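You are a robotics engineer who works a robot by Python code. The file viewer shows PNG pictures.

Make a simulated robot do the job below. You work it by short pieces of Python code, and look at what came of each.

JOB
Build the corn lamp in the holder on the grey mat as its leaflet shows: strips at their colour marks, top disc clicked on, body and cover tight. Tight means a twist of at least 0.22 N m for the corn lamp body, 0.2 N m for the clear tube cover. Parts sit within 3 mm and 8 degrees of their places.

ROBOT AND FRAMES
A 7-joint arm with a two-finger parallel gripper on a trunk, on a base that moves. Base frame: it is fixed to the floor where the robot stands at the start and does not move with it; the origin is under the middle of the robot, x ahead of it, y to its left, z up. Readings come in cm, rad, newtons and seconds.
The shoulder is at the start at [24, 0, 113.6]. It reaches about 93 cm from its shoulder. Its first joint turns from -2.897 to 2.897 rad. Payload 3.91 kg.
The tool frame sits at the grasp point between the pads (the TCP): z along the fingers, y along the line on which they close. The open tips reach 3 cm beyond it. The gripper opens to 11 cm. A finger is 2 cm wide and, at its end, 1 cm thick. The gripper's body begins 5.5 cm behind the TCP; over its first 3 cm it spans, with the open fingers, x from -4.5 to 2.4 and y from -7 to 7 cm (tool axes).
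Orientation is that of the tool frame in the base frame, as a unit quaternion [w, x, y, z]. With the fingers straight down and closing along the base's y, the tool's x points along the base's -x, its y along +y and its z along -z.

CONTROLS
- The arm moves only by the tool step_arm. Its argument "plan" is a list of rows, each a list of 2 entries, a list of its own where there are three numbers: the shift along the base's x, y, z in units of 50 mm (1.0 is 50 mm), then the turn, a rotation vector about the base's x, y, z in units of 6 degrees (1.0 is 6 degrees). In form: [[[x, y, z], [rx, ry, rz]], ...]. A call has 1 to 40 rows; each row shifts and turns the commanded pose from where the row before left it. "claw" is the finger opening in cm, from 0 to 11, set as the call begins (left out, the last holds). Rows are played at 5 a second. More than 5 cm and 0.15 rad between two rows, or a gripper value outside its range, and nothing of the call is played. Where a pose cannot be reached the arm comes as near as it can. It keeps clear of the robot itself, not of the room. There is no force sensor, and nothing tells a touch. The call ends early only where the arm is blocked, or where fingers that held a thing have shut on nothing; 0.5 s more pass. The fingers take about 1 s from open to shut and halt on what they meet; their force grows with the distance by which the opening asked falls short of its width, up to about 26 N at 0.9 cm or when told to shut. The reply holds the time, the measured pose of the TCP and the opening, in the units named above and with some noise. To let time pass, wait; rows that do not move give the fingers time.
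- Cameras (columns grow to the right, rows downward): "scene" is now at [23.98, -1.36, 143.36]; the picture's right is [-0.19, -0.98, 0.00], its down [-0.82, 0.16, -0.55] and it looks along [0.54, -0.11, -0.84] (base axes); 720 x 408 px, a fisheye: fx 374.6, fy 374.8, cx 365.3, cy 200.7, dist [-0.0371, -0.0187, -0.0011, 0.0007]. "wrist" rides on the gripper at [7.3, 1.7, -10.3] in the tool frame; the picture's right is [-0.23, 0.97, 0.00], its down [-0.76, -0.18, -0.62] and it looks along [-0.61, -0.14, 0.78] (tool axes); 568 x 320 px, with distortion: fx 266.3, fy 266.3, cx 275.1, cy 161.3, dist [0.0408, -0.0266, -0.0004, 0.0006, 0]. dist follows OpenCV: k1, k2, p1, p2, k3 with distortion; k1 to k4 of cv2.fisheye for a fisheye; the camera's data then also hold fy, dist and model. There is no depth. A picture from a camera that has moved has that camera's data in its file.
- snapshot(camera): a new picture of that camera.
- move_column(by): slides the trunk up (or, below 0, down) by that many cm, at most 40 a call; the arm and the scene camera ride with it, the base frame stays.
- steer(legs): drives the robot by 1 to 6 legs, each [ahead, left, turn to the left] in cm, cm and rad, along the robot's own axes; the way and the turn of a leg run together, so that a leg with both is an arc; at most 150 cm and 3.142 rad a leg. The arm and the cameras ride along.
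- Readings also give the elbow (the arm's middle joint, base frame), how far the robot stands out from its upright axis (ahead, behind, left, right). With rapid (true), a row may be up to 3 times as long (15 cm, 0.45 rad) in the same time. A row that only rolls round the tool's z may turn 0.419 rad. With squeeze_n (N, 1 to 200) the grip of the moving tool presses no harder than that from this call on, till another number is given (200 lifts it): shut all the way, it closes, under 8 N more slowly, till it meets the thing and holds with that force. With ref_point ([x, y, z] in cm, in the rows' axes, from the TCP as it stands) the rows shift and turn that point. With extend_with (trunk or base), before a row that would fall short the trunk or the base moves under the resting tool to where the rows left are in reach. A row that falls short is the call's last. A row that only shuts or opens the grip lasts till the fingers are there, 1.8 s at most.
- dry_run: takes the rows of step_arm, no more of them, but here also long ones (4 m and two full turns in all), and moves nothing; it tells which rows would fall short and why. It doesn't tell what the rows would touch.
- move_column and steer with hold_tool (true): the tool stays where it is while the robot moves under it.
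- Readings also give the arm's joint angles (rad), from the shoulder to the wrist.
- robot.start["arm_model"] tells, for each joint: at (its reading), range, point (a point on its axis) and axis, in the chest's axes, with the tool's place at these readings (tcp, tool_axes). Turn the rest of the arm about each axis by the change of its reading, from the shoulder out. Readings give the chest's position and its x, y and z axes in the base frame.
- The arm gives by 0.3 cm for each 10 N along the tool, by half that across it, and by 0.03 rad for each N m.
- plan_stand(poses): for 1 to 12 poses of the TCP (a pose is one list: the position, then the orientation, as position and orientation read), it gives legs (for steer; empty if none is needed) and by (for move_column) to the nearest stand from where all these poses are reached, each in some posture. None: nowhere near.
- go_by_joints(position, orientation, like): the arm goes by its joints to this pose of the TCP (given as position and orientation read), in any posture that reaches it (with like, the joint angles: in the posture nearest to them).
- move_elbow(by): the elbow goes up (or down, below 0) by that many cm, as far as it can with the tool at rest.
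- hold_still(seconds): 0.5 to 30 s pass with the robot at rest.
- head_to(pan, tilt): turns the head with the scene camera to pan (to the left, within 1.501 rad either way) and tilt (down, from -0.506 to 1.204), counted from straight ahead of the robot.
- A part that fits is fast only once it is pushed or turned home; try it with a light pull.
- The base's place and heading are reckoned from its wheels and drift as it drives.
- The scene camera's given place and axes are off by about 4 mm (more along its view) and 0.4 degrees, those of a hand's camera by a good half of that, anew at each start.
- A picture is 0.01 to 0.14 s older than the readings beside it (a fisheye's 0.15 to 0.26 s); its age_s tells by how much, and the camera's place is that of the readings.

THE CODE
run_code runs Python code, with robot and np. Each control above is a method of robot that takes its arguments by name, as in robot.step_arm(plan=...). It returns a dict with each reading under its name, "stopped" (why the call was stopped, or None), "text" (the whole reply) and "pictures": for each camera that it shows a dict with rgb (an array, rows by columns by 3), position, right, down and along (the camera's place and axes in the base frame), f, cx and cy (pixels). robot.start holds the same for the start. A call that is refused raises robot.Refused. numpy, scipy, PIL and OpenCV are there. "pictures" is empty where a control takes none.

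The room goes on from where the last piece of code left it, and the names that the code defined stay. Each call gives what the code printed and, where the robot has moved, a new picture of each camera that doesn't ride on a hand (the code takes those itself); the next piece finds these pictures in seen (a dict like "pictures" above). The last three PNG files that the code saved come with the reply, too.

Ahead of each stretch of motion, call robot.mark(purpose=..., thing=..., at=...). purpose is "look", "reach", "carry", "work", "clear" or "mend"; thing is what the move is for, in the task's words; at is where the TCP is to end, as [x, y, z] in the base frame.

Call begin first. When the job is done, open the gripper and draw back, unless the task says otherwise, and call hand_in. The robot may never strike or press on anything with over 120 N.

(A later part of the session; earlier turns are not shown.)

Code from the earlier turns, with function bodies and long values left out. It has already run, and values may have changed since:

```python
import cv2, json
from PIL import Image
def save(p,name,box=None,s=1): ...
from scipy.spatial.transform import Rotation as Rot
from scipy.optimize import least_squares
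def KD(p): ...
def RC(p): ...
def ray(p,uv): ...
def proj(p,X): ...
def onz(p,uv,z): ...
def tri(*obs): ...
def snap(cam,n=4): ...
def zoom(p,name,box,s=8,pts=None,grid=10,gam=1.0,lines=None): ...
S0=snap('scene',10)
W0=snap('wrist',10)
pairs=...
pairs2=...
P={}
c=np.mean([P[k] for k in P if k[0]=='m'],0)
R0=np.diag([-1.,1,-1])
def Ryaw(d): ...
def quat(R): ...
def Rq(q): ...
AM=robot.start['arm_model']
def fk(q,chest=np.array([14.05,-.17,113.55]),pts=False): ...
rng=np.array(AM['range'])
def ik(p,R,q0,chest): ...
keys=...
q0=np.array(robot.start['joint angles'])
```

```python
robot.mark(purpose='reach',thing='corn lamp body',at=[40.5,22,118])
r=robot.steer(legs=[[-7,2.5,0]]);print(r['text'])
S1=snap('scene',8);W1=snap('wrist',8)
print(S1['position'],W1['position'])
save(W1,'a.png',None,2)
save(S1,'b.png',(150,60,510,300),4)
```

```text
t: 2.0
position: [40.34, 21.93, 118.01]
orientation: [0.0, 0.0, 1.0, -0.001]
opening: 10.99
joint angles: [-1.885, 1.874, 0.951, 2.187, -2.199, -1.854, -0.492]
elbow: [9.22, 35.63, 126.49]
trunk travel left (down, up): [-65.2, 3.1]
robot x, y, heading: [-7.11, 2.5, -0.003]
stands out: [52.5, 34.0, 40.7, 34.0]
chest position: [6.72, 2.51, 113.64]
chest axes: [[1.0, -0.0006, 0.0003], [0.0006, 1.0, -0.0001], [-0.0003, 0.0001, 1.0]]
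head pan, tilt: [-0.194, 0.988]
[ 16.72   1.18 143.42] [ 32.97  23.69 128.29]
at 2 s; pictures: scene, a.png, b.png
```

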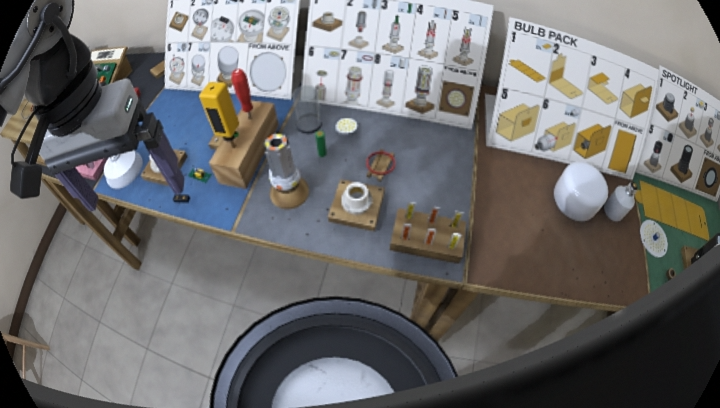

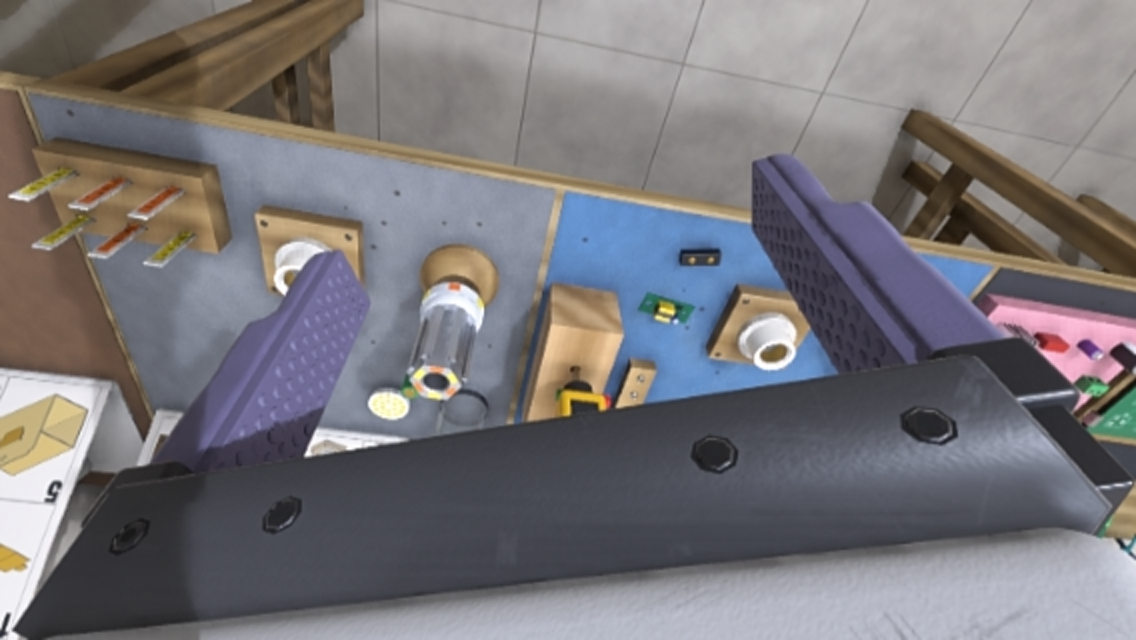

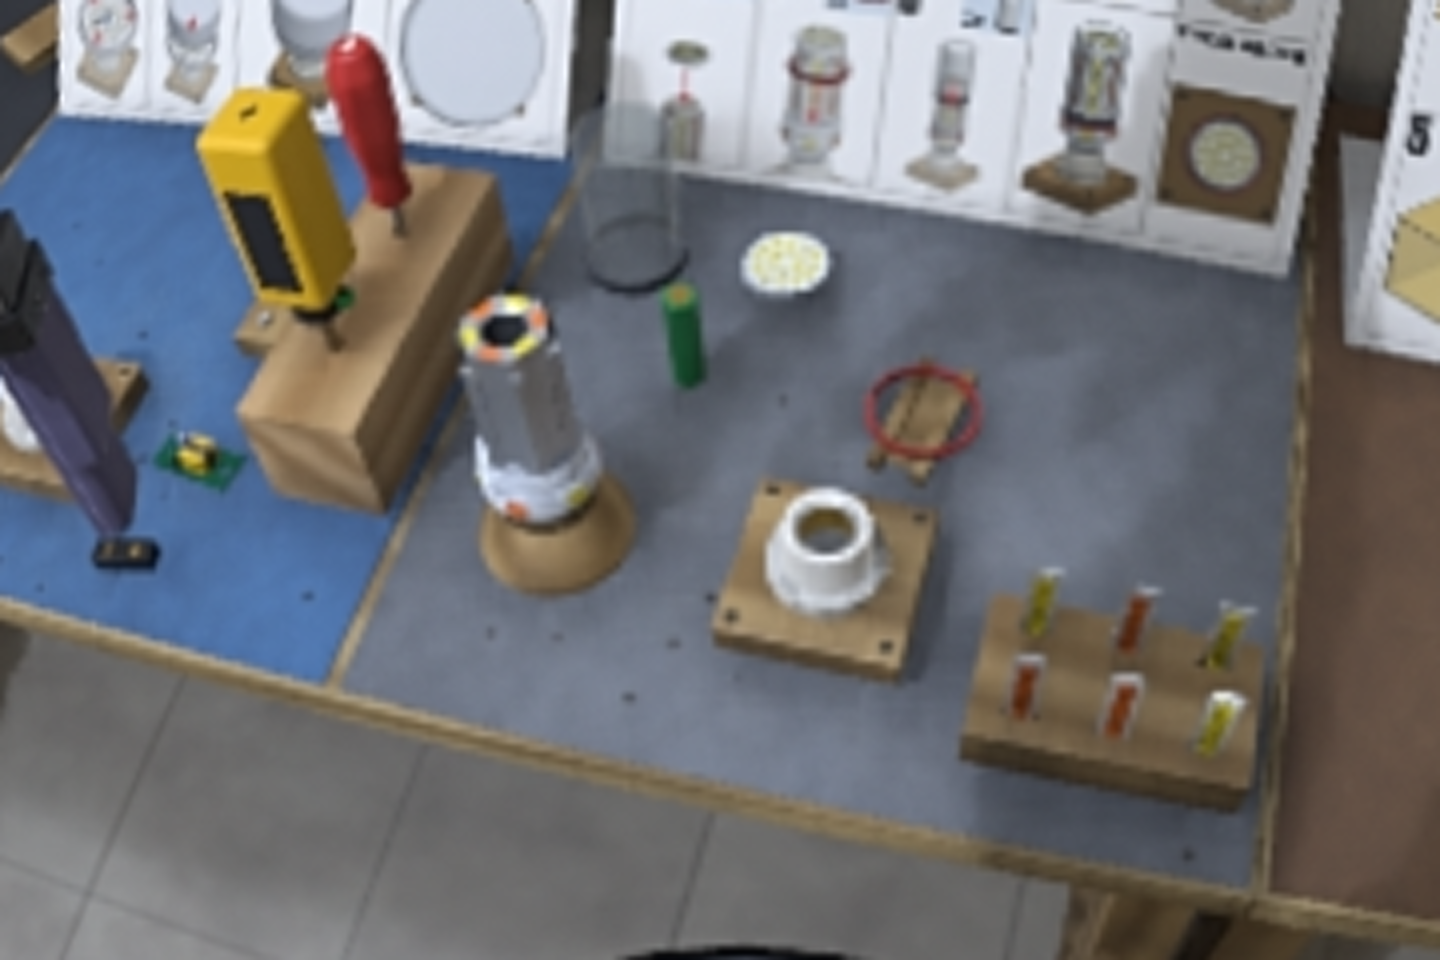

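```python
for i in range(3):
    p=robot.snapshot(camera='wrist');print({k:v for k,v in p.items() if k!='pictures'});p=p['pictures']['wrist'];print(p['position'],p['right'],p['along'])
for i in range(3):
    r=robot.hold_still(seconds=0.5);print(r['t'],r['position'],r['orientation'],r['joint angles'],r['chest position'],r['robot x, y, heading'],fk(r['joint angles'],np.array(r['chest position']))[0])
    p=robot.snapshot(camera='wrist')['pictures']['wrist'];print('  ',p['position'],p['right'].tolist(),p['along'].tolist())
    p=robot.snapshot(camera='scene')['pictures']['scene'];print('  ',p['position'],p['right'].tolist(),p['along'].tolist())
print(tri((S1,(233.5,147)),(W1,(287.5,184))))
print(onz(S1,(212,87.5),104),onz(S1,(212,87.5),106))
```

```text
{'stopped': None, 'text': 'taken', 'taken': ''}
[ 32.97  23.69 128.29] [0.227 0.974 0.001] [ 0.608 -0.141 -0.782]
{'stopped': None, 'text': 'taken', 'taken': ''}
[ 32.97  23.69 128.29] [0.227 0.974 0.001] [ 0.608 -0.141 -0.782]
{'stopped': None, 'text': 'taken', 'taken': ''}
[ 32.97  23.69 128.29] [0.227 0.974 0.001] [ 0.608 -0.141 -0.782]
2.5 [40.33, 21.94, 118.0] [0.0, 0.0, 1.0, -0.001] [-1.885, 1.874, 0.951, 2.187, -2.199, -1.854, -0.492] [6.71, 2.52, 113.64] [-7.15, 2.51, -0.003] [ 40.306  21.944 117.913]
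   [ 32.97  23.69 128.27] [0.2273, 0.9738, 0.0007] [0.6073, -0.1412, -0.7819]
   [ 16.73   1.18 143.41] [-0.1931, -0.9812, 0.0] [0.5396, -0.1062, -0.8352]
3.0 [40.33, 21.94, 118.0] [0.0, 0.0, 1.0, -0.001] [-1.885, 1.874, 0.951, 2.187, -2.199, -1.854, -0.492] [6.7, 2.52, 113.64] [-7.15, 2.52, -0.003] [ 40.296  21.944 117.913]
   [ 32.96  23.69 128.28] [0.2274, 0.9738, 0.0006] [0.6073, -0.1412, -0.7819]
   [ 16.72   1.18 143.41] [-0.1931, -0.9812, 0.0] [0.5396, -0.1062, -0.8352]
3.5 [40.33, 21.94, 118.0] [0.0, 0.0, 1.0, -0.001] [-1.885, 1.874, 0.951, 2.187, -2.199, -1.854, -0.492] [6.7, 2.52, 113.64] [-7.15, 2.52, -0.003] [ 40.296  21.944 117.913]
   [ 32.96  23.69 128.28] [0.2274, 0.9738, 0.0006] [0.6073, -0.1413, -0.7819]
   [ 16.72   1.18 143.41] [-0.1931, -0.9812, 0.0] [0.5396, -0.1062, -0.8352]
(array([68.942, 17.836, 90.002]), [array([0. , 0.3]), array([0. , 0.3])])
[ 71.426  18.499 104.   ] [ 68.651  17.62  106.   ]
at 4 s; pictures: scene
```

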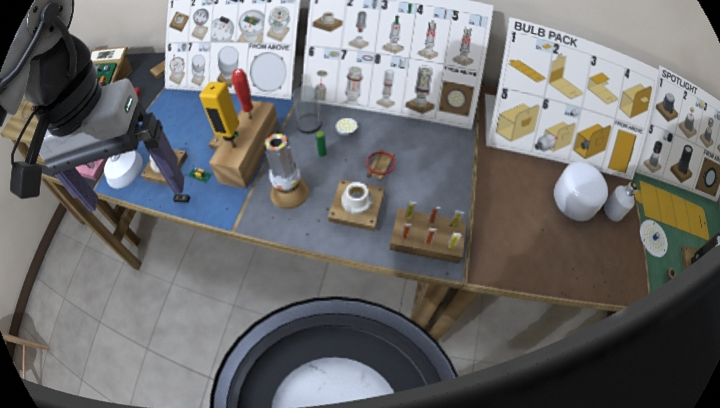

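```python
from scipy.spatial.transform import Slerp
from scipy.ndimage import gaussian_filter1d
CMD={'p':np.array([40.32,21.95,117.99]),'R':Ryaw(0)}
LOG=[]
def rows_for(wps,v=3.0,w=0.13,smooth=0.7,start=None):
    st=start or CMD
    ps=[st['p']];Rs=[st['R']];ts=[0.]
    for wp in wps:
        p=np.array(wp[0],float);R=wp[1] if isinstance(wp[1],np.ndarray) else Ryaw(wp[1]);vv=wp[2] if len(wp)>2 else v
        a=np.linalg.norm(Rot.from_matrix(R@Rs[-1].T).as_rotvec())
        ts.append(ts[-1]+max(np.linalg.norm(p-ps[-1])/vv,a/w,1e-3));ps.append(p);Rs.append(R)
    ps=np.array(ps);ts=np.array(ts)
    rv=np.vstack([np.zeros(3),np.cumsum([Rot.from_matrix(Rs[i+1]@Rs[i].T).as_rotvec() for i in range(len(Rs)-1)],0)])
    pad=1.5*smooth
    n=int(np.ceil(ts[-1]+2*pad));pad=(n-ts[-1])/2
    tt=np.arange(-40,n*10+41)/10-pad
    X=np.array([np.interp(tt,ts,c) for c in np.c_[ps,rv].T]).T
    if smooth>0:X=gaussian_filter1d(X,smooth*10,axis=0,mode='nearest',truncate=1.5)
    X=X[40:-40:10];X[0]=np.r_[ps[0],rv[0]];X[-1]=np.r_[ps[-1],rv[-1]]
    D=np.diff(X,axis=0)
    R=Rs[0]
    for d in D[:-1]:R=Rot.from_rotvec(d[3:]).as_matrix()@R
    D[-1,3:]=Rot.from_matrix(Rs[-1]@R.T).as_rotvec()
    return [[(d[:3]/5).tolist(),(np.degrees(d[3:])/6).tolist()] for d in D],ps[-1],Rs[-1]
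def yawof(R): return np.degrees(np.arctan2(-R[1,0],-R[0,0]))
def report(r):
    e=np.array(r['position'])-CMD['p'];er=Rot.from_matrix(Rq(r['orientation'])@CMD['R'].T).as_rotvec()
    print('t',r['t'],'pos',r['position'],'err',e,'rot err',er,'yaw %.1f'%yawof(Rq(r['orientation'])),'open',r['opening'],'q',r['joint angles'],'chest z',r['chest position'][2],'STOP:' if r['stopped'] else '',r['stopped'] or '')
def go(wps,claw=None,sq=None,**k):
    global last
    rows,p,R=rows_for(wps,**k)
    assert len(rows)<=40,len(rows)
    a={}
    if claw is not None:a['claw']=claw
    if sq is not None:a['squeeze_n']=sq
    r=robot.step_arm(plan=rows,**a);CMD['p']=p;CMD['R']=R;last=r;LOG.append((p,R,{k:v for k,v in r.items() if k!='pictures'}));report(r)
    if r['stopped']:print(r['text'])
    return r
def grip(claw,sq=None):
    global last
    a={} if sq is None else {'squeeze_n':sq}
    r=robot.step_arm(plan=[[[0,0,0],[0,0,0]]],claw=claw,**a);last=r;report(r);return r
VIEWS={}
def wsnap(name,n=6):
    p=snap('wrist',n);p['cmd']=(CMD['p'].copy(),CMD['R'].copy());p['meas']=(np.array(last['position']),Rq(last['orientation']));p['open']=last['opening'];p['q']=last['joint angles'];VIEWS[name]=p
    print(name,'cam in meas tool',(p['position']-p['meas'][0])@p['meas'][1],'in cmd tool',(p['position']-p['cmd'][0])@p['cmd'][1])
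    return p
wp=[([60.6,7.9,105],66.6)]
print(robot.dry_run(plan=rows_for(wp)[0])['text'])
robot.mark(purpose='reach',thing='corn lamp body',at=[60.6,7.9,97])
r=go(wp,claw=7)
print(r['pictures'].keys())
W2=wsnap('W2');save(W2,'a.png',None,2.5)
```

```text
every row is in reach
t 6.4 pos [60.7, 7.94, 105.0] err [0.1  0.04 0.  ] rot err [ 0.  0. -0.] yaw 66.6 open 7.03 q [-1.152, 1.892, 1.466, 1.967, -1.908, -1.539, -1.991] chest z 113.63  
dict_keys([])
W2 cam in meas tool [  7.54    1.759 -10.26 ] in cmd tool [  7.463   1.685 -10.26 ]
at 6 s; pictures: scene, a.png
```

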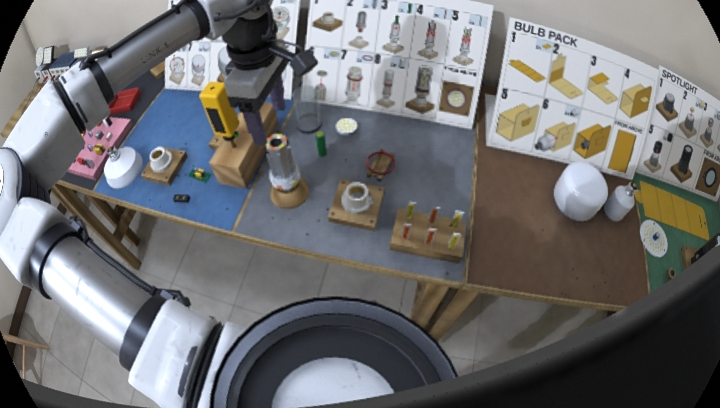

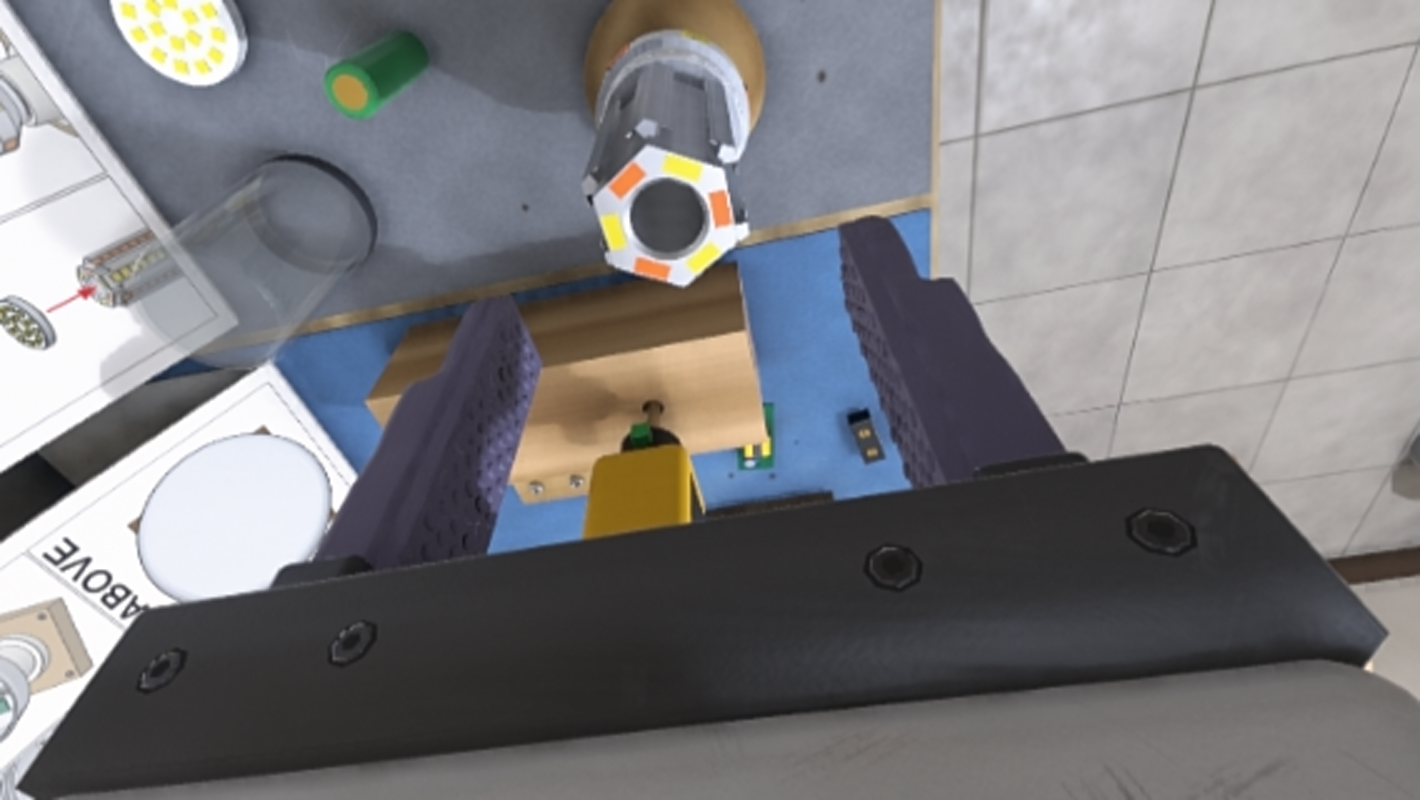

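```python
zoom(W2,'a.png',(222,0,312,122),10,gam=0.8)
im=zoom(W2,None,(0,70,100,150),12,grid=0);Image.fromarray(np.rot90(im,-1)).save('b.png')
def blobs(p,kind,box,amin=6):
    im=p['rgb'].astype(float);R_,G,B=im[...,0],im[...,1],im[...,2]
    m=(R_-B)[box[1]:box[3],box[0]:box[2]]
    from scipy import ndimage as ni
    lab,n=ni.label(m>kind);out=[]
    for i in range(1,n+1):
        k=lab==i
        if k.sum()<amin:continue
        k2=ni.binary_dilation(k,iterations=1);w=np.clip(m,0,None)*k2;cy,cx=ni.center_of_mass(w)
        col=im[box[1]:box[3],box[0]:box[2]][k].mean(0)
        out.append((cx+box[0],cy+box[1],k.sum(),'Y' if col[1]/col[0]>.85 else 'O'))
    return out
b=blobs(W2,60,(238,58,297,113));
for x in b:print(x,onz(W2,x[:2],98.36))
def rectify(p,c,z,half,res,ang=0):
    n=int(2*half/res);a=(np.arange(n)-(n-1)/2)*res
    U,V=np.meshgrid(a,a);ca,sa=np.cos(np.radians(ang)),np.sin(np.radians(ang))
    f,l=-V,-U
    X=np.stack([c[0]+f*ca-l*sa,c[1]+f*sa+l*ca,np.full_like(U,z)],-1).reshape(-1,3)
    uv=proj(p,X).reshape(n,n,2).astype(np.float32)
    return cv2.remap(p['rgb'],uv[...,0],uv[...,1],cv2.INTER_CUBIC)
zoom(W2,'c.png',(150,75,420,235),5)
```

```text
(np.float64(272.57653747401883), np.float64(66.68914292700819), np.int64(116), 'Y') [59.682  6.272 98.36 ]
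(np.float64(250.3733191161661), np.float64(71.65961732124875), np.int64(113), 'O') [61.007  5.683 98.36 ]
(np.float64(287.66613004829566), np.float64(83.03772660460558), np.int64(101), 'O') [59.521  7.707 98.36 ]
(np.float64(245.03238095238095), np.float64(92.27646258503401), np.int64(98), 'Y') [62.183  6.534 98.36 ]
(np.float64(280.8178396989351), np.float64(102.75282248378574), np.int64(88), 'Y') [60.697  8.575 98.36 ]
(np.float64(260.35291529152914), np.float64(107.12379904657132), np.int64(92), 'O') [62.035  7.996 98.36 ]
at 6 s; pictures: a.png, b.png, c.png
```

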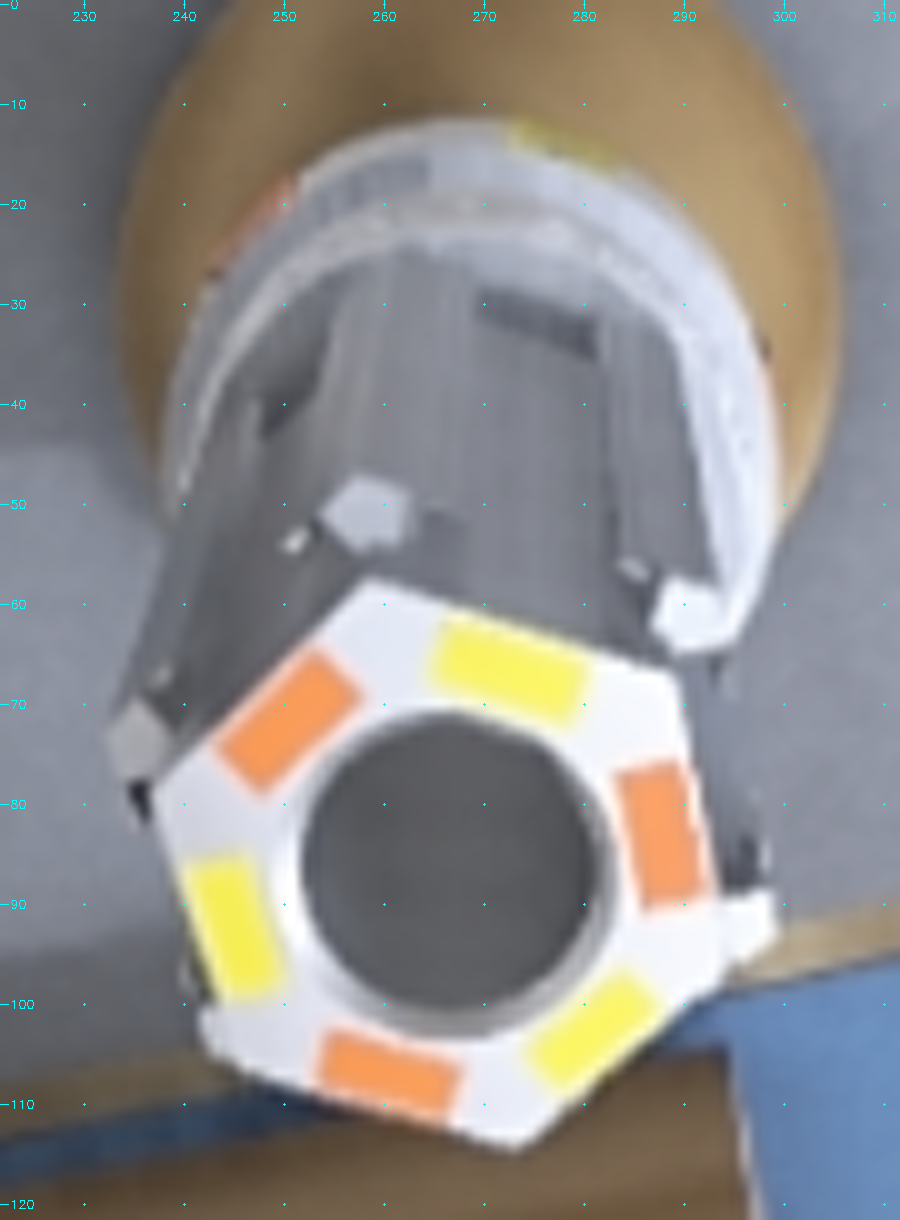

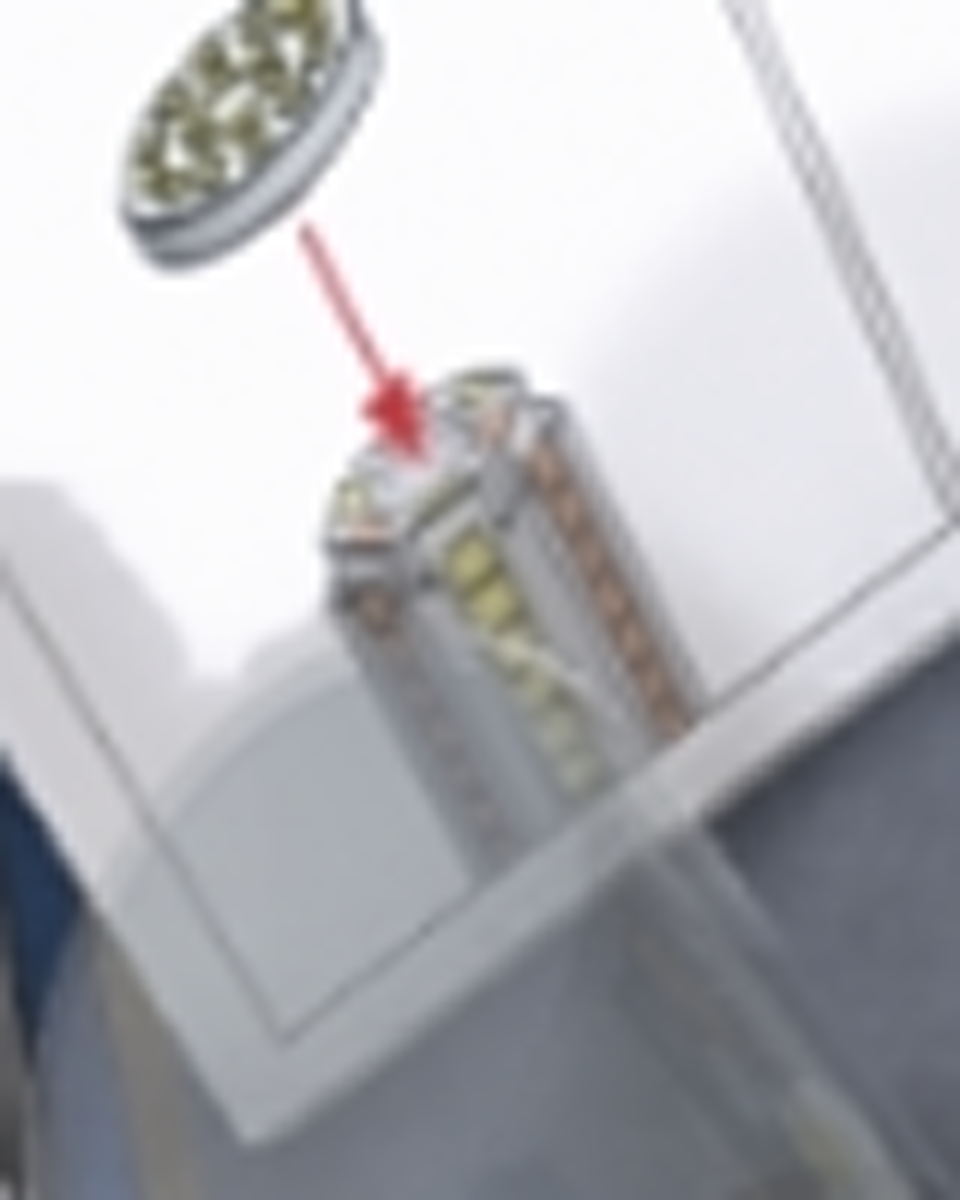

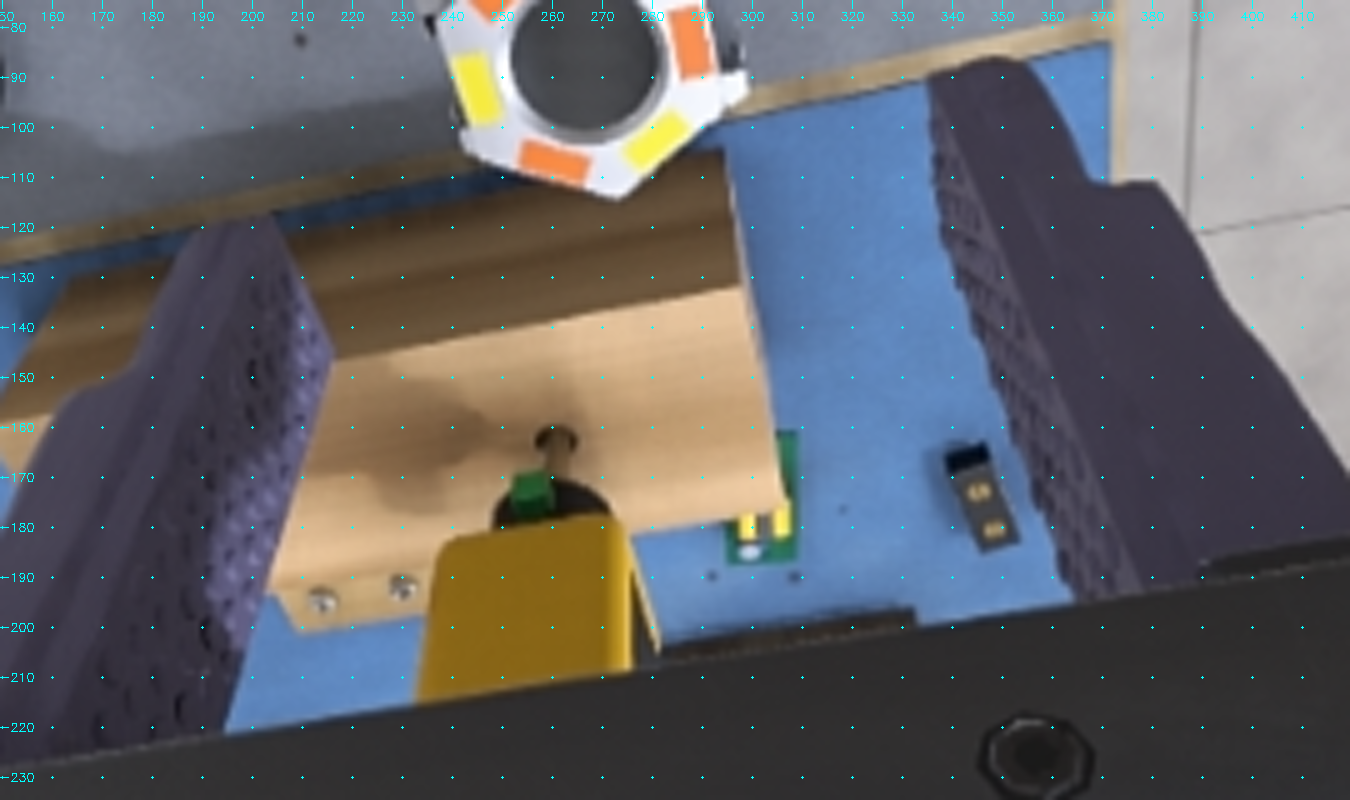

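```python
zoom(S1,'a.png',(255,110,395,240),9)
zoom(W1,'b.png',(120,88,260,218),9)
# finger corners predicted
def toolpts(p,X): return proj(p,p['position']+(np.array(X)-np.array([7.3,1.7,-10.3]))@p['meas'][1].T)
o=7.03/2
F=[[x,s*o,z] for s in(-1,1) for x in(-1,1) for z in(3,0,-3)]
zoom(W2,'c.png',(150,75,420,235),5,pts=toolpts(W2,F),gam=.6)
for p in(W0,W1,W2): print(RC(p).T@Ryaw(66.6 if p is W2 else 0))
```

```text
[[-0.226  0.974 -0.002]
 [-0.762 -0.178 -0.623]
 [-0.607 -0.139  0.782]]
[[-0.227  0.974 -0.001]
 [-0.761 -0.178 -0.624]
 [-0.607 -0.141  0.782]]
[[-0.226  0.974  0.001]
 [-0.764 -0.177 -0.621]
 [-0.605 -0.142  0.784]]
at 6 s; pictures: a.png, b.png, c.png
```

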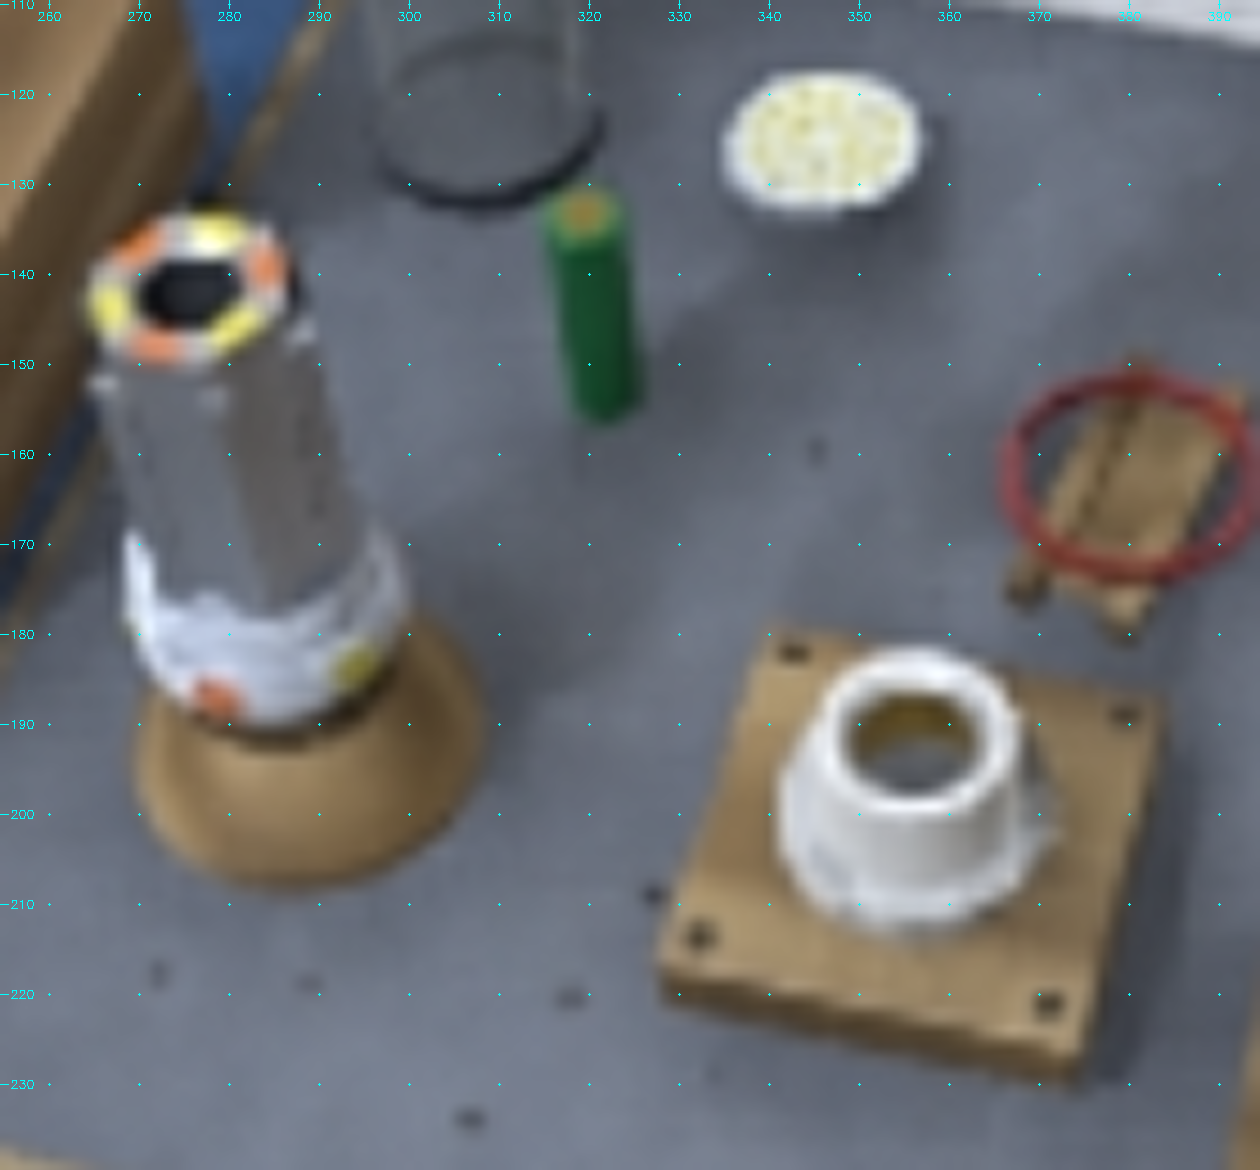

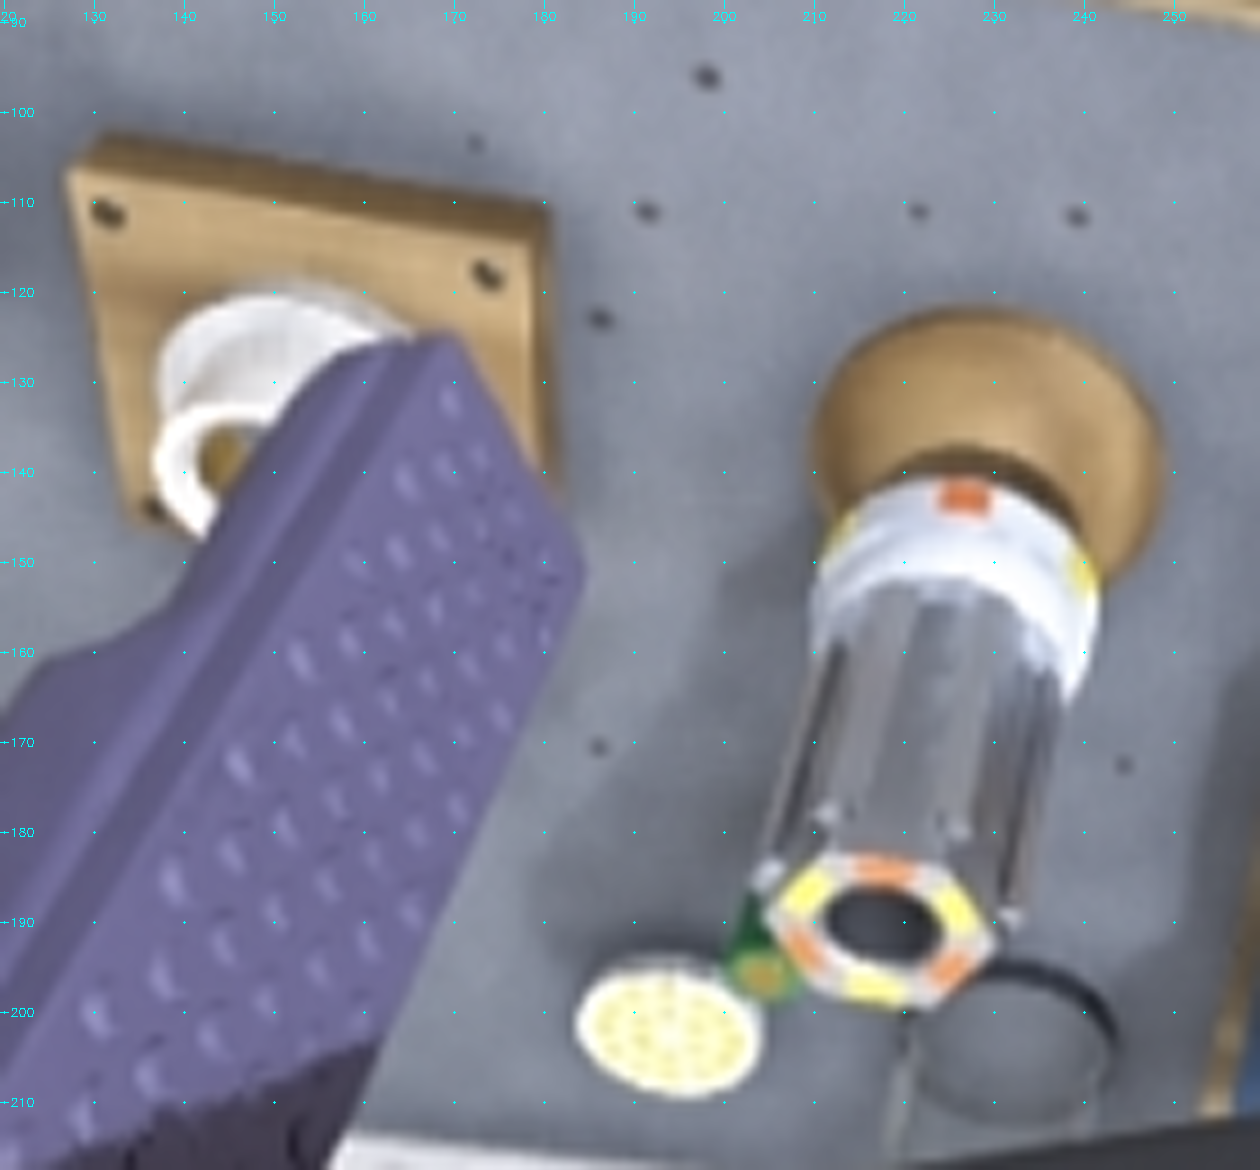

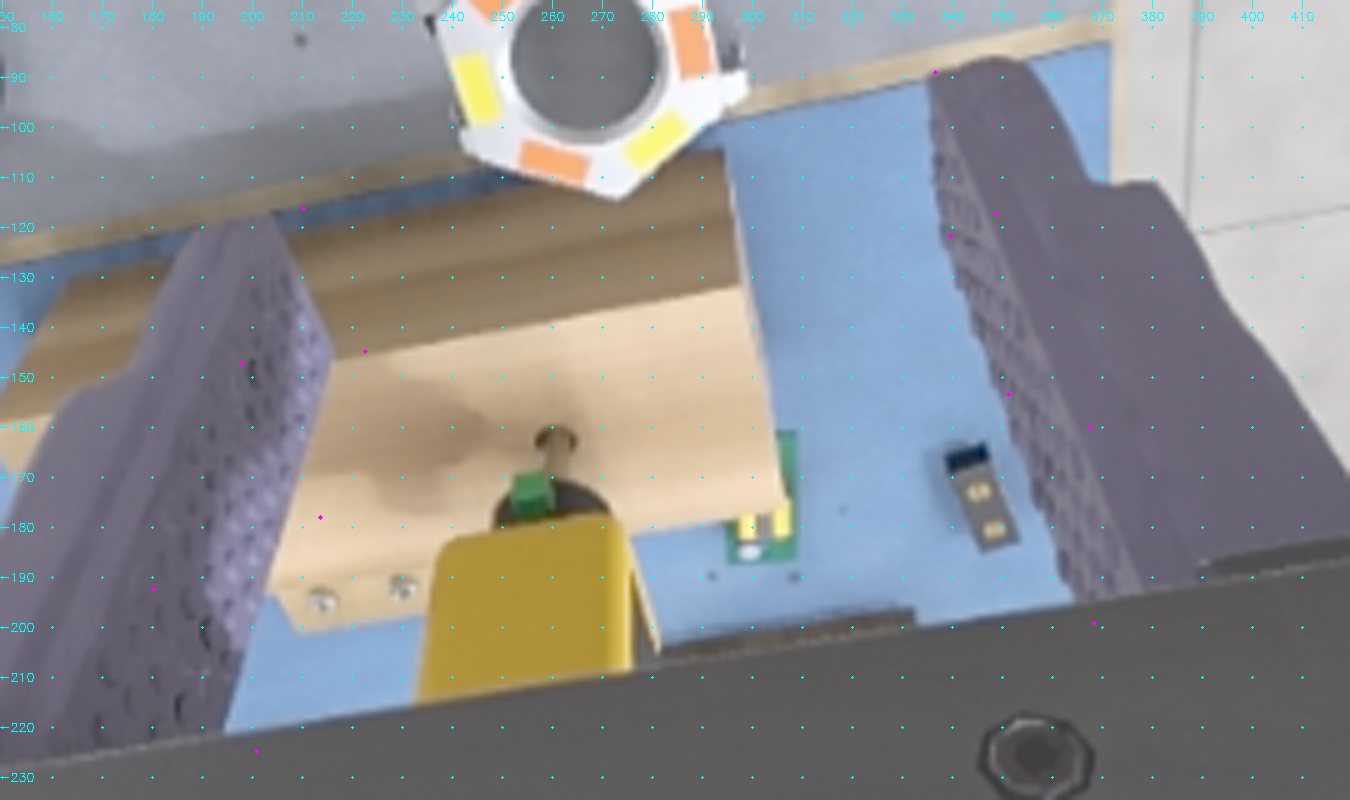

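```python
from scipy import ndimage as ni
def dot(p,uv,r=3):
    g=p['rgb'].astype(float).mean(2);u,v=uv
    for it in range(4):
        iu,iv=int(round(u)),int(round(v));s=g[iv-r-2:iv+r+3,iu-r-2:iu+r+3]
        if s.shape!=(2*r+5,2*r+5):return None
        Y,X=np.mgrid[iv-r-2:iv+r+3,iu-r-2:iu+r+3];d=np.hypot(X-u,Y-v)
        bg=np.median(s[(d>r-.3)&(d<r+1.5)]);w=np.clip(bg-s,0,None)*(d<=r);w=np.clip(w-.25*w.max(),0,None)
        if w.sum()==0:return None
        u,v=(w*X).sum()/w.sum(),(w*Y).sum()/w.sum()
    return (u,v)
def cmark(p,uv,r):
    im=p['rgb'].astype(float);g=im[...,0]-im[...,2];u,v=uv
    Y,X=np.mgrid[:g.shape[0],:g.shape[1]]
    for it in range(3):
        k=np.hypot(X-u,Y-v)<=r;w=g*k;w=np.clip(w-.4*w.max(),0,None);u,v=(w*X).sum()/w.sum(),(w*Y).sum()/w.sum()
    return (u,v)
VIEWS.update(S0=S0,S1=S1,W0=W0,W1=W1)
W0['meas']=W0['cmd']=(np.array(robot.start['position']),Rq(robot.start['orientation']));W0['pre']=S0['pre']=True
W1['meas']=W1['cmd']=(np.array([40.34,21.93,118.01]),Rq([0,0,1,-.001]))
OBS={k:{} for k in VIEWS}
for k,(a,b) in {**pairs,**pairs2}.items():
    if k[:3]=='scr' or (k[0]=='d' and k!='disc'): a=dot(S0,a,2);b=dot(W0,b,3 if k!='scrFR' else 2)
    if k in('sock','ring','tubebot','bodytop','lowO','pin1','pin2','rackNL','rackFL'):continue
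    OBS['S0'][k]=a;OBS['W0'][k]=b
OBS['W0']['d7']=dot(W0,(246,145.6));OBS['W0']['d8']=dot(W0,(182,86));OBS['S0']['d8']=dot(S0,(319,243.4),2)
OBS['S1']={k:dot(S1,v,2) for k,v in dict(scrNL=(332.3,213.5),scrNR=(371,221.2),scrFL=(342.6,182),scrFR=(379.4,189),d1=(272,217.7),d2=(288.8,218.8),d3=(317.8,220.4),d4=(306.7,233.8),d5=(345.2,159.6),d8=(327.1,209)).items()}
OBS['S1'].update(mO1=(271.6,147.8),mY1=(280.6,145.8),mO2=(284,139.3),mY2=(278.1,135),mO3=(269.6,136.7),mY3=(266.6,143.4),green=(319.4,133.1),disc=(346,125.1))
OBS['W1']={k:dot(W1,v,3) for k,v in dict(scrNL=(173.6,118),scrNR=(131.4,111.2),d1=(239.2,111.6),d2=(221.6,111),d3=(191.4,111),d4=(198,96),d5=(186,170.5),d6=(172.3,103.4),d7=(244.3,172.5),d8=(186.1,122.9)).items()}
OBS['W1'].update(mO1=(217.8,184.1),mY1=(209.1,186.6),mO2=(208.7,193.2),mY2=(216.6,197.5),mO3=(224.8,195.1),mY3=(226,188.4),green=(204.2,195.9),disc=(193.8,202.1))
OBS['W2']=dict(mY1=(272.58,66.69),mO2=(250.37,71.66),mO1=(287.67,83.04),mY2=(245.03,92.28),mY3=(280.82,102.75),mO3=(260.35,107.12),d7=dot(W2,(209.7,82.5)),d1=dot(W2,(328.4,30.2)),green=cmark(W2,(139.5,36.5),9))
print(OBS['W2'])
Cn=np.array([7.33,1.7,-10.3]);_M=np.mean([Ryaw(66.6 if p is W2 else 0).T@RC(p) for p in(W0,W1,W2)],0);u,s,vt=np.linalg.svd(_M);Mn=u@vt
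rv=lambda v:Rot.from_rotvec(v).as_matrix()
CAL={'w':np.zeros(6),'s':np.zeros(6),'b':np.zeros(3)};LM={};DV={}
# finger tip corners: (opening, side, x) -> pixel
FOBS=[(10.99,-1,1,(169.8,124.2)),(10.99,-1,-1,(185,150.5)),(7.03,-1,1,(203.8,117.3)),(7.03,-1,-1,(216.6,145.8)),(7.03,1,1,(335,89.6))]
def wcam(p,w=None,dv=np.zeros(6),b=None,src=None):
    w=CAL['w'] if w is None else w;b=CAL['b'] if b is None else b
    src=src or SRC
    if p['model']=='fisheye':
        R=RC(p);pos=p['position']+w[:3];R=R@rv(w[3:])
    else:
        if src=='cam': RT=RC(p)@Mn.T;T=p['position']-RT@Cn
        else: T,RT=p[src]
        T=T+dv[:3];RT=rv(dv[3:])@RT
        pos=T+RT@(Cn+w[:3]);R=RT@Mn@rv(w[3:])
    if p.get('pre'):
        B=rv([0,0,b[2]]);pos=B@pos+[b[0],b[1],0];R=B@R
    q=dict(p);q.update(position=pos,right=R[:,0],down=R[:,1],along=R[:,2])
    if p['model']!='fisheye':q['T']=T;q['RT']=RT
    return q
SRC='meas'
def toolcam(w=None):
    q=dict(W2);q['meas']=(np.zeros(3),np.eye(3));return wcam(q,w,src='meas')
def BA(src='meas',sp=.07,sr=.002,verbose=True,extra=None):
    names=sorted({k for v in OBS for k in OBS[v] if sum(k in OBS[x] for x in OBS)>=2})
    wv=[v for v in OBS if VIEWS[v]['model']!='fisheye' and OBS[v]]
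    for k in names:
        if k not in LM: LM[k]=tri(*[(VIEWS[v],OBS[v][k]) for v in OBS if k in OBS[v]])[0]
    x0=np.r_[CAL['w'],CAL['s'],CAL['b'],0.1,np.ravel([DV.get(v,np.zeros(6)) for v in wv]),np.ravel([LM[k] for k in names])]
    idx={v:[names.index(k) for k in OBS[v] if k in names] for v in OBS};uv={v:np.array([OBS[v][k] for k in OBS[v] if k in names]) for v in OBS}
    def f(x,rep=False):
        w,s,b,e=x[:6],x[6:12],x[12:15],x[15];dv=x[16:16+6*len(wv)].reshape(-1,6);L=x[16+6*len(wv):].reshape(-1,3)
        out=[w[:3]/.2,w[3:]/.004,s[:3]/.4,s[3:]/.006,b/[.5,.5,.01],[(e-.1)/.1],(dv/([sp]*3+[sr]*3)).ravel()]
        for v in OBS:
            if not idx[v]:continue
            p=VIEWS[v];q=wcam(p,s,b=b) if p['model']=='fisheye' else wcam(p,w,dv[wv.index(v)],b,src)
            d=proj(q,L[idx[v]])-uv[v];out.append(d.ravel()/.25)
            if rep and verbose:print(v,'rms %.2f max %.2f'%(d.std(),abs(d).max()),names[idx[v][abs(d).max(1).argmax()]],(dv[wv.index(v)]*[1,1,1,100,100,100]).round(2) if v in wv else '')
        t=toolcam(w);d=proj(t,np.array([[a,sd*(o/2+e),3] for o,sd,a,_ in FOBS]))-[k[3] for k in FOBS];out.append((d/[.7,1.5]).ravel())
        z=L[[i for i,k in enumerate(names) if k[0]=='d' and k[1].isdigit()],2];out.append((z-z.mean())/.02)
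        z=L[[i for i,k in enumerate(names) if k[:3]=='scr'],2];out.append((z-z.mean())/.02)
        if extra:out.append(extra(w,dict(zip(names,L))))
        if rep and verbose:print('finger',d.ravel().round(1),e)
        return np.concatenate(out)
    s=least_squares(f,x0,loss='soft_l1',f_scale=2,x_scale='jac',max_nfev=25);x=s.x;f(x,True)
    CAL.update(w=x[:6],s=x[6:12],b=x[12:15]);DV.update(zip(wv,x[16:16+6*len(wv)].reshape(-1,6)));LM.update(zip(names,x[16+6*len(wv):].reshape(-1,3)))
    print(src,'cost',s.cost,CAL)
def cam(v):
    p=VIEWS[v];return wcam(p,CAL['s']) if p['model']=='fisheye' else wcam(p,dv=DV.get(v,np.zeros(6)))
for s_ in('cam','meas'):
    BA(s_);c=np.mean([LM[k] for k in LM if k[0]=='m'],0);print(c,LM['d1'],np.mean([LM[k] for k in LM if k[:3]=='scr'],0))
for k in LM:
    if k[0]=='m':d=LM[k]-c;print(k,np.hypot(*d[:2]),np.degrees(np.arctan2(d[1],d[0])),d[2])
```

```text
{'mY1': (272.58, 66.69), 'mO2': (250.37, 71.66), 'mO1': (287.67, 83.04), 'mY2': (245.03, 92.28), 'mY3': (280.82, 102.75), 'mO3': (260.35, 107.12), 'd7': (np.float64(209.64102564102566), np.float64(82.59085841694538)), 'd1': (np.float64(328.21995614035086), np.float64(30.183991228070173)), 'green': (np.float64(139.56327907317788), np.float64(36.3050300630591))}
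W2 rms 0.06 max 0.15 d1 [ 0.05  0.05  0.01  0.22 -0.05 -0.02]
S0 rms 0.14 max 0.56 d6 
S1 rms 0.15 max 0.34 mO1 
W0 rms 0.13 max 0.41 mO2 [-0.08 -0.   -0.08 -0.09  0.11 -0.07]
W1 rms 0.49 max 2.82 d6 [ 0.03 -0.04  0.06  0.01 -0.02 -0.03]
finger [ 0.3 -0.2  0.7  1.3 -0.5 -0.4 -0.1 -0.1  0.2 -1.4] 0.10283316026394236
cam cost 51.283287811284346 {'w': array([-0.096,  0.203,  0.263, -0.005, -0.001,  0.002]), 's': array([-0.118, -0.101,  0.01 , -0.001,  0.005, -0.002]), 'b': array([-0.091, -0.043, -0.   ])}
[61.015  7.662 97.417] [55.633 11.498 82.166] [55.009 -5.107 84.249]
W2 rms 0.06 max 0.11 mO3 [-0.04 -0.01 -0.04  0.06 -0.05  0.04]
S0 rms 0.14 max 0.56 d6 
S1 rms 0.15 max 0.34 mO1 
W0 rms 0.12 max 0.42 mO3 [ 0.03 -0.02  0.02 -0.02 -0.04 -0.  ]
W1 rms 0.49 max 2.83 d6 [ 0.01  0.03  0.02  0.06 -0.02 -0.03]
finger [ 0.4 -0.3  0.6  1.1 -0.6 -0.3 -0.3 -0.1 -0.1 -0.7] 0.115248157834842
meas cost 47.6561458891659 {'w': array([-0.028,  0.178,  0.194, -0.005,  0.003, -0.   ]), 's': array([-0.155, -0.193,  0.027,  0.   ,  0.002, -0.006]), 'b': array([-0.063,  0.011, -0.001])}
[61.039  7.801 97.421] [55.608 11.621 82.211] [55.07  -5.001 84.284]
mO1 1.5193481038968606 156.33198679979907 -0.012103109692858993
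mO2 1.5329145518552685 -83.96873642333836 0.011622983349397487
mO3 1.5118559923063386 36.504159347399785 0.04407991366058184
mY1 1.530862454017612 -143.57240034552697 0.00840923197046095
mY2 1.5235571736325808 -23.734908495122763 5.724116471128582e-05
mY3 1.5444890351398306 95.48803300837146 -0.05206626045237783
at 6 s; pictures: none, as the robot has not moved
```

```python
del OBS['W1']['d6']
r=go([([61.0,7.78,102],66.3),([61.0,7.78,96.0],66.3)],v=2.5)
W3=wsnap('W3');save(W3,'a.png',None,2.5)
def findmarks(v,names=None):
    q=cam(v);o={}
    for k in names or [k for k in LM if k[0]=='m']:
        uv=proj(q,LM[k]);sc=q['f']/np.linalg.norm(LM[k]-q['position']);o[k]=cmark(q,uv,.68*sc);print(k,(np.array(o[k])-uv).round(1),end=' ')
    print();return o
OBS['W3']=findmarks('W3')
def finddots(v,r=3):
    q=cam(v);o={}
    for k in LM:
        if (k[0]=='d' and k[1].isdigit()) or k[:3]=='scr':
            if (LM[k]-q['position'])@q['along']<.6*np.linalg.norm(LM[k]-q['position']):continue
            uv=proj(q,LM[k]);rr=int(np.clip(round(q['f']/((LM[k]-q['position'])@q['along'])*(.5 if k[0]=='s' else .36)),2,9))
            if not(rr+2<uv[0]<q['rgb'].shape[1]-rr-3 and rr+2<uv[1]<q['rgb'].shape[0]-rr-3):continue
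            d=dot(q,uv,rr)
            if d is None or np.hypot(*(d-uv))>3:continue
            g=q['rgb'].astype(float).mean(2);a=np.arange(16)*np.pi/8
            ring=ni.map_coordinates(g,[d[1]+(rr+.5)*np.sin(a),d[0]+(rr+.5)*np.cos(a)],order=1);c0=ni.map_coordinates(g,[[d[1]],[d[0]]],order=1)[0]
            if ring.min()-c0>12 and np.ptp(ring)<.7*(ring.mean()-c0): o[k]=d;print(k,(d-uv).round(1),end=' ')
    print();return o
OBS['W3'].update(finddots('W3'))
BA();c=np.mean([LM[k] for k in LM if k[0]=='m'],0);print(c,LM['d1'],np.mean([LM[k] for k in LM if k[:3]=='scr'],0))
q=cam('W3');print('in tool',(c-q['T'])@q['RT'])
```

```text
t 7.8 pos [61.04, 7.84, 95.88] err [ 0.04  0.06 -0.12] rot err [0.    0.    0.003] yaw 66.5 open 7.03 q [-1.121, 1.789, 1.639, 2.007, -1.742, -1.415, -2.026] chest z 113.65  
W3 cam in meas tool [  7.425   1.677 -10.31 ] in cmd tool [  7.36   1.64 -10.19]
mO1 [0.3 1. ] mO2 [0.9 0.2] mO3 [-2.4  5.3] mY1 [-0.2  0.9] mY2 [-3.8  3.1] mY3 [3.8 4.9] 
d1 [ 0.5 -0.2] d2 [ 1.  -0.1] 
W2 rms 0.50 max 1.71 mY3 [-0.12 -0.06  0.04  0.09 -0.17 -0.03]
S0 rms 0.14 max 0.41 mY3 
S1 rms 0.19 max 0.48 mO1 
W0 rms 0.20 max 0.89 mO3 [ 0.04 -0.04  0.06 -0.02 -0.17 -0.09]
W1 rms 0.17 max 0.69 mO3 [ 0.03 -0.    0.05  0.   -0.14 -0.09]
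W3 rms 0.46 max 1.23 mO2 [ 0.03  0.15 -0.3  -0.26  0.38  0.2 ]
finger [ 0.1 -0.5  0.5  1.2 -0.5 -0.7 -0.1 -0.2 -0.1 -1.5] 0.07999828693627119
meas cost 94.36089412232101 {'w': array([-0.127,  0.145,  0.299, -0.004,  0.003,  0.002]), 's': array([-0.085, -0.132, -0.14 ,  0.   ,  0.002, -0.002]), 'b': array([-0.102,  0.058, -0.001])}
[60.97   7.785 97.5  ] [55.598 11.607 82.33 ] [54.998 -4.918 84.394]
in tool [ 0.232  0.015 -1.92 ]
at 8 s; pictures: scene, a.png
```

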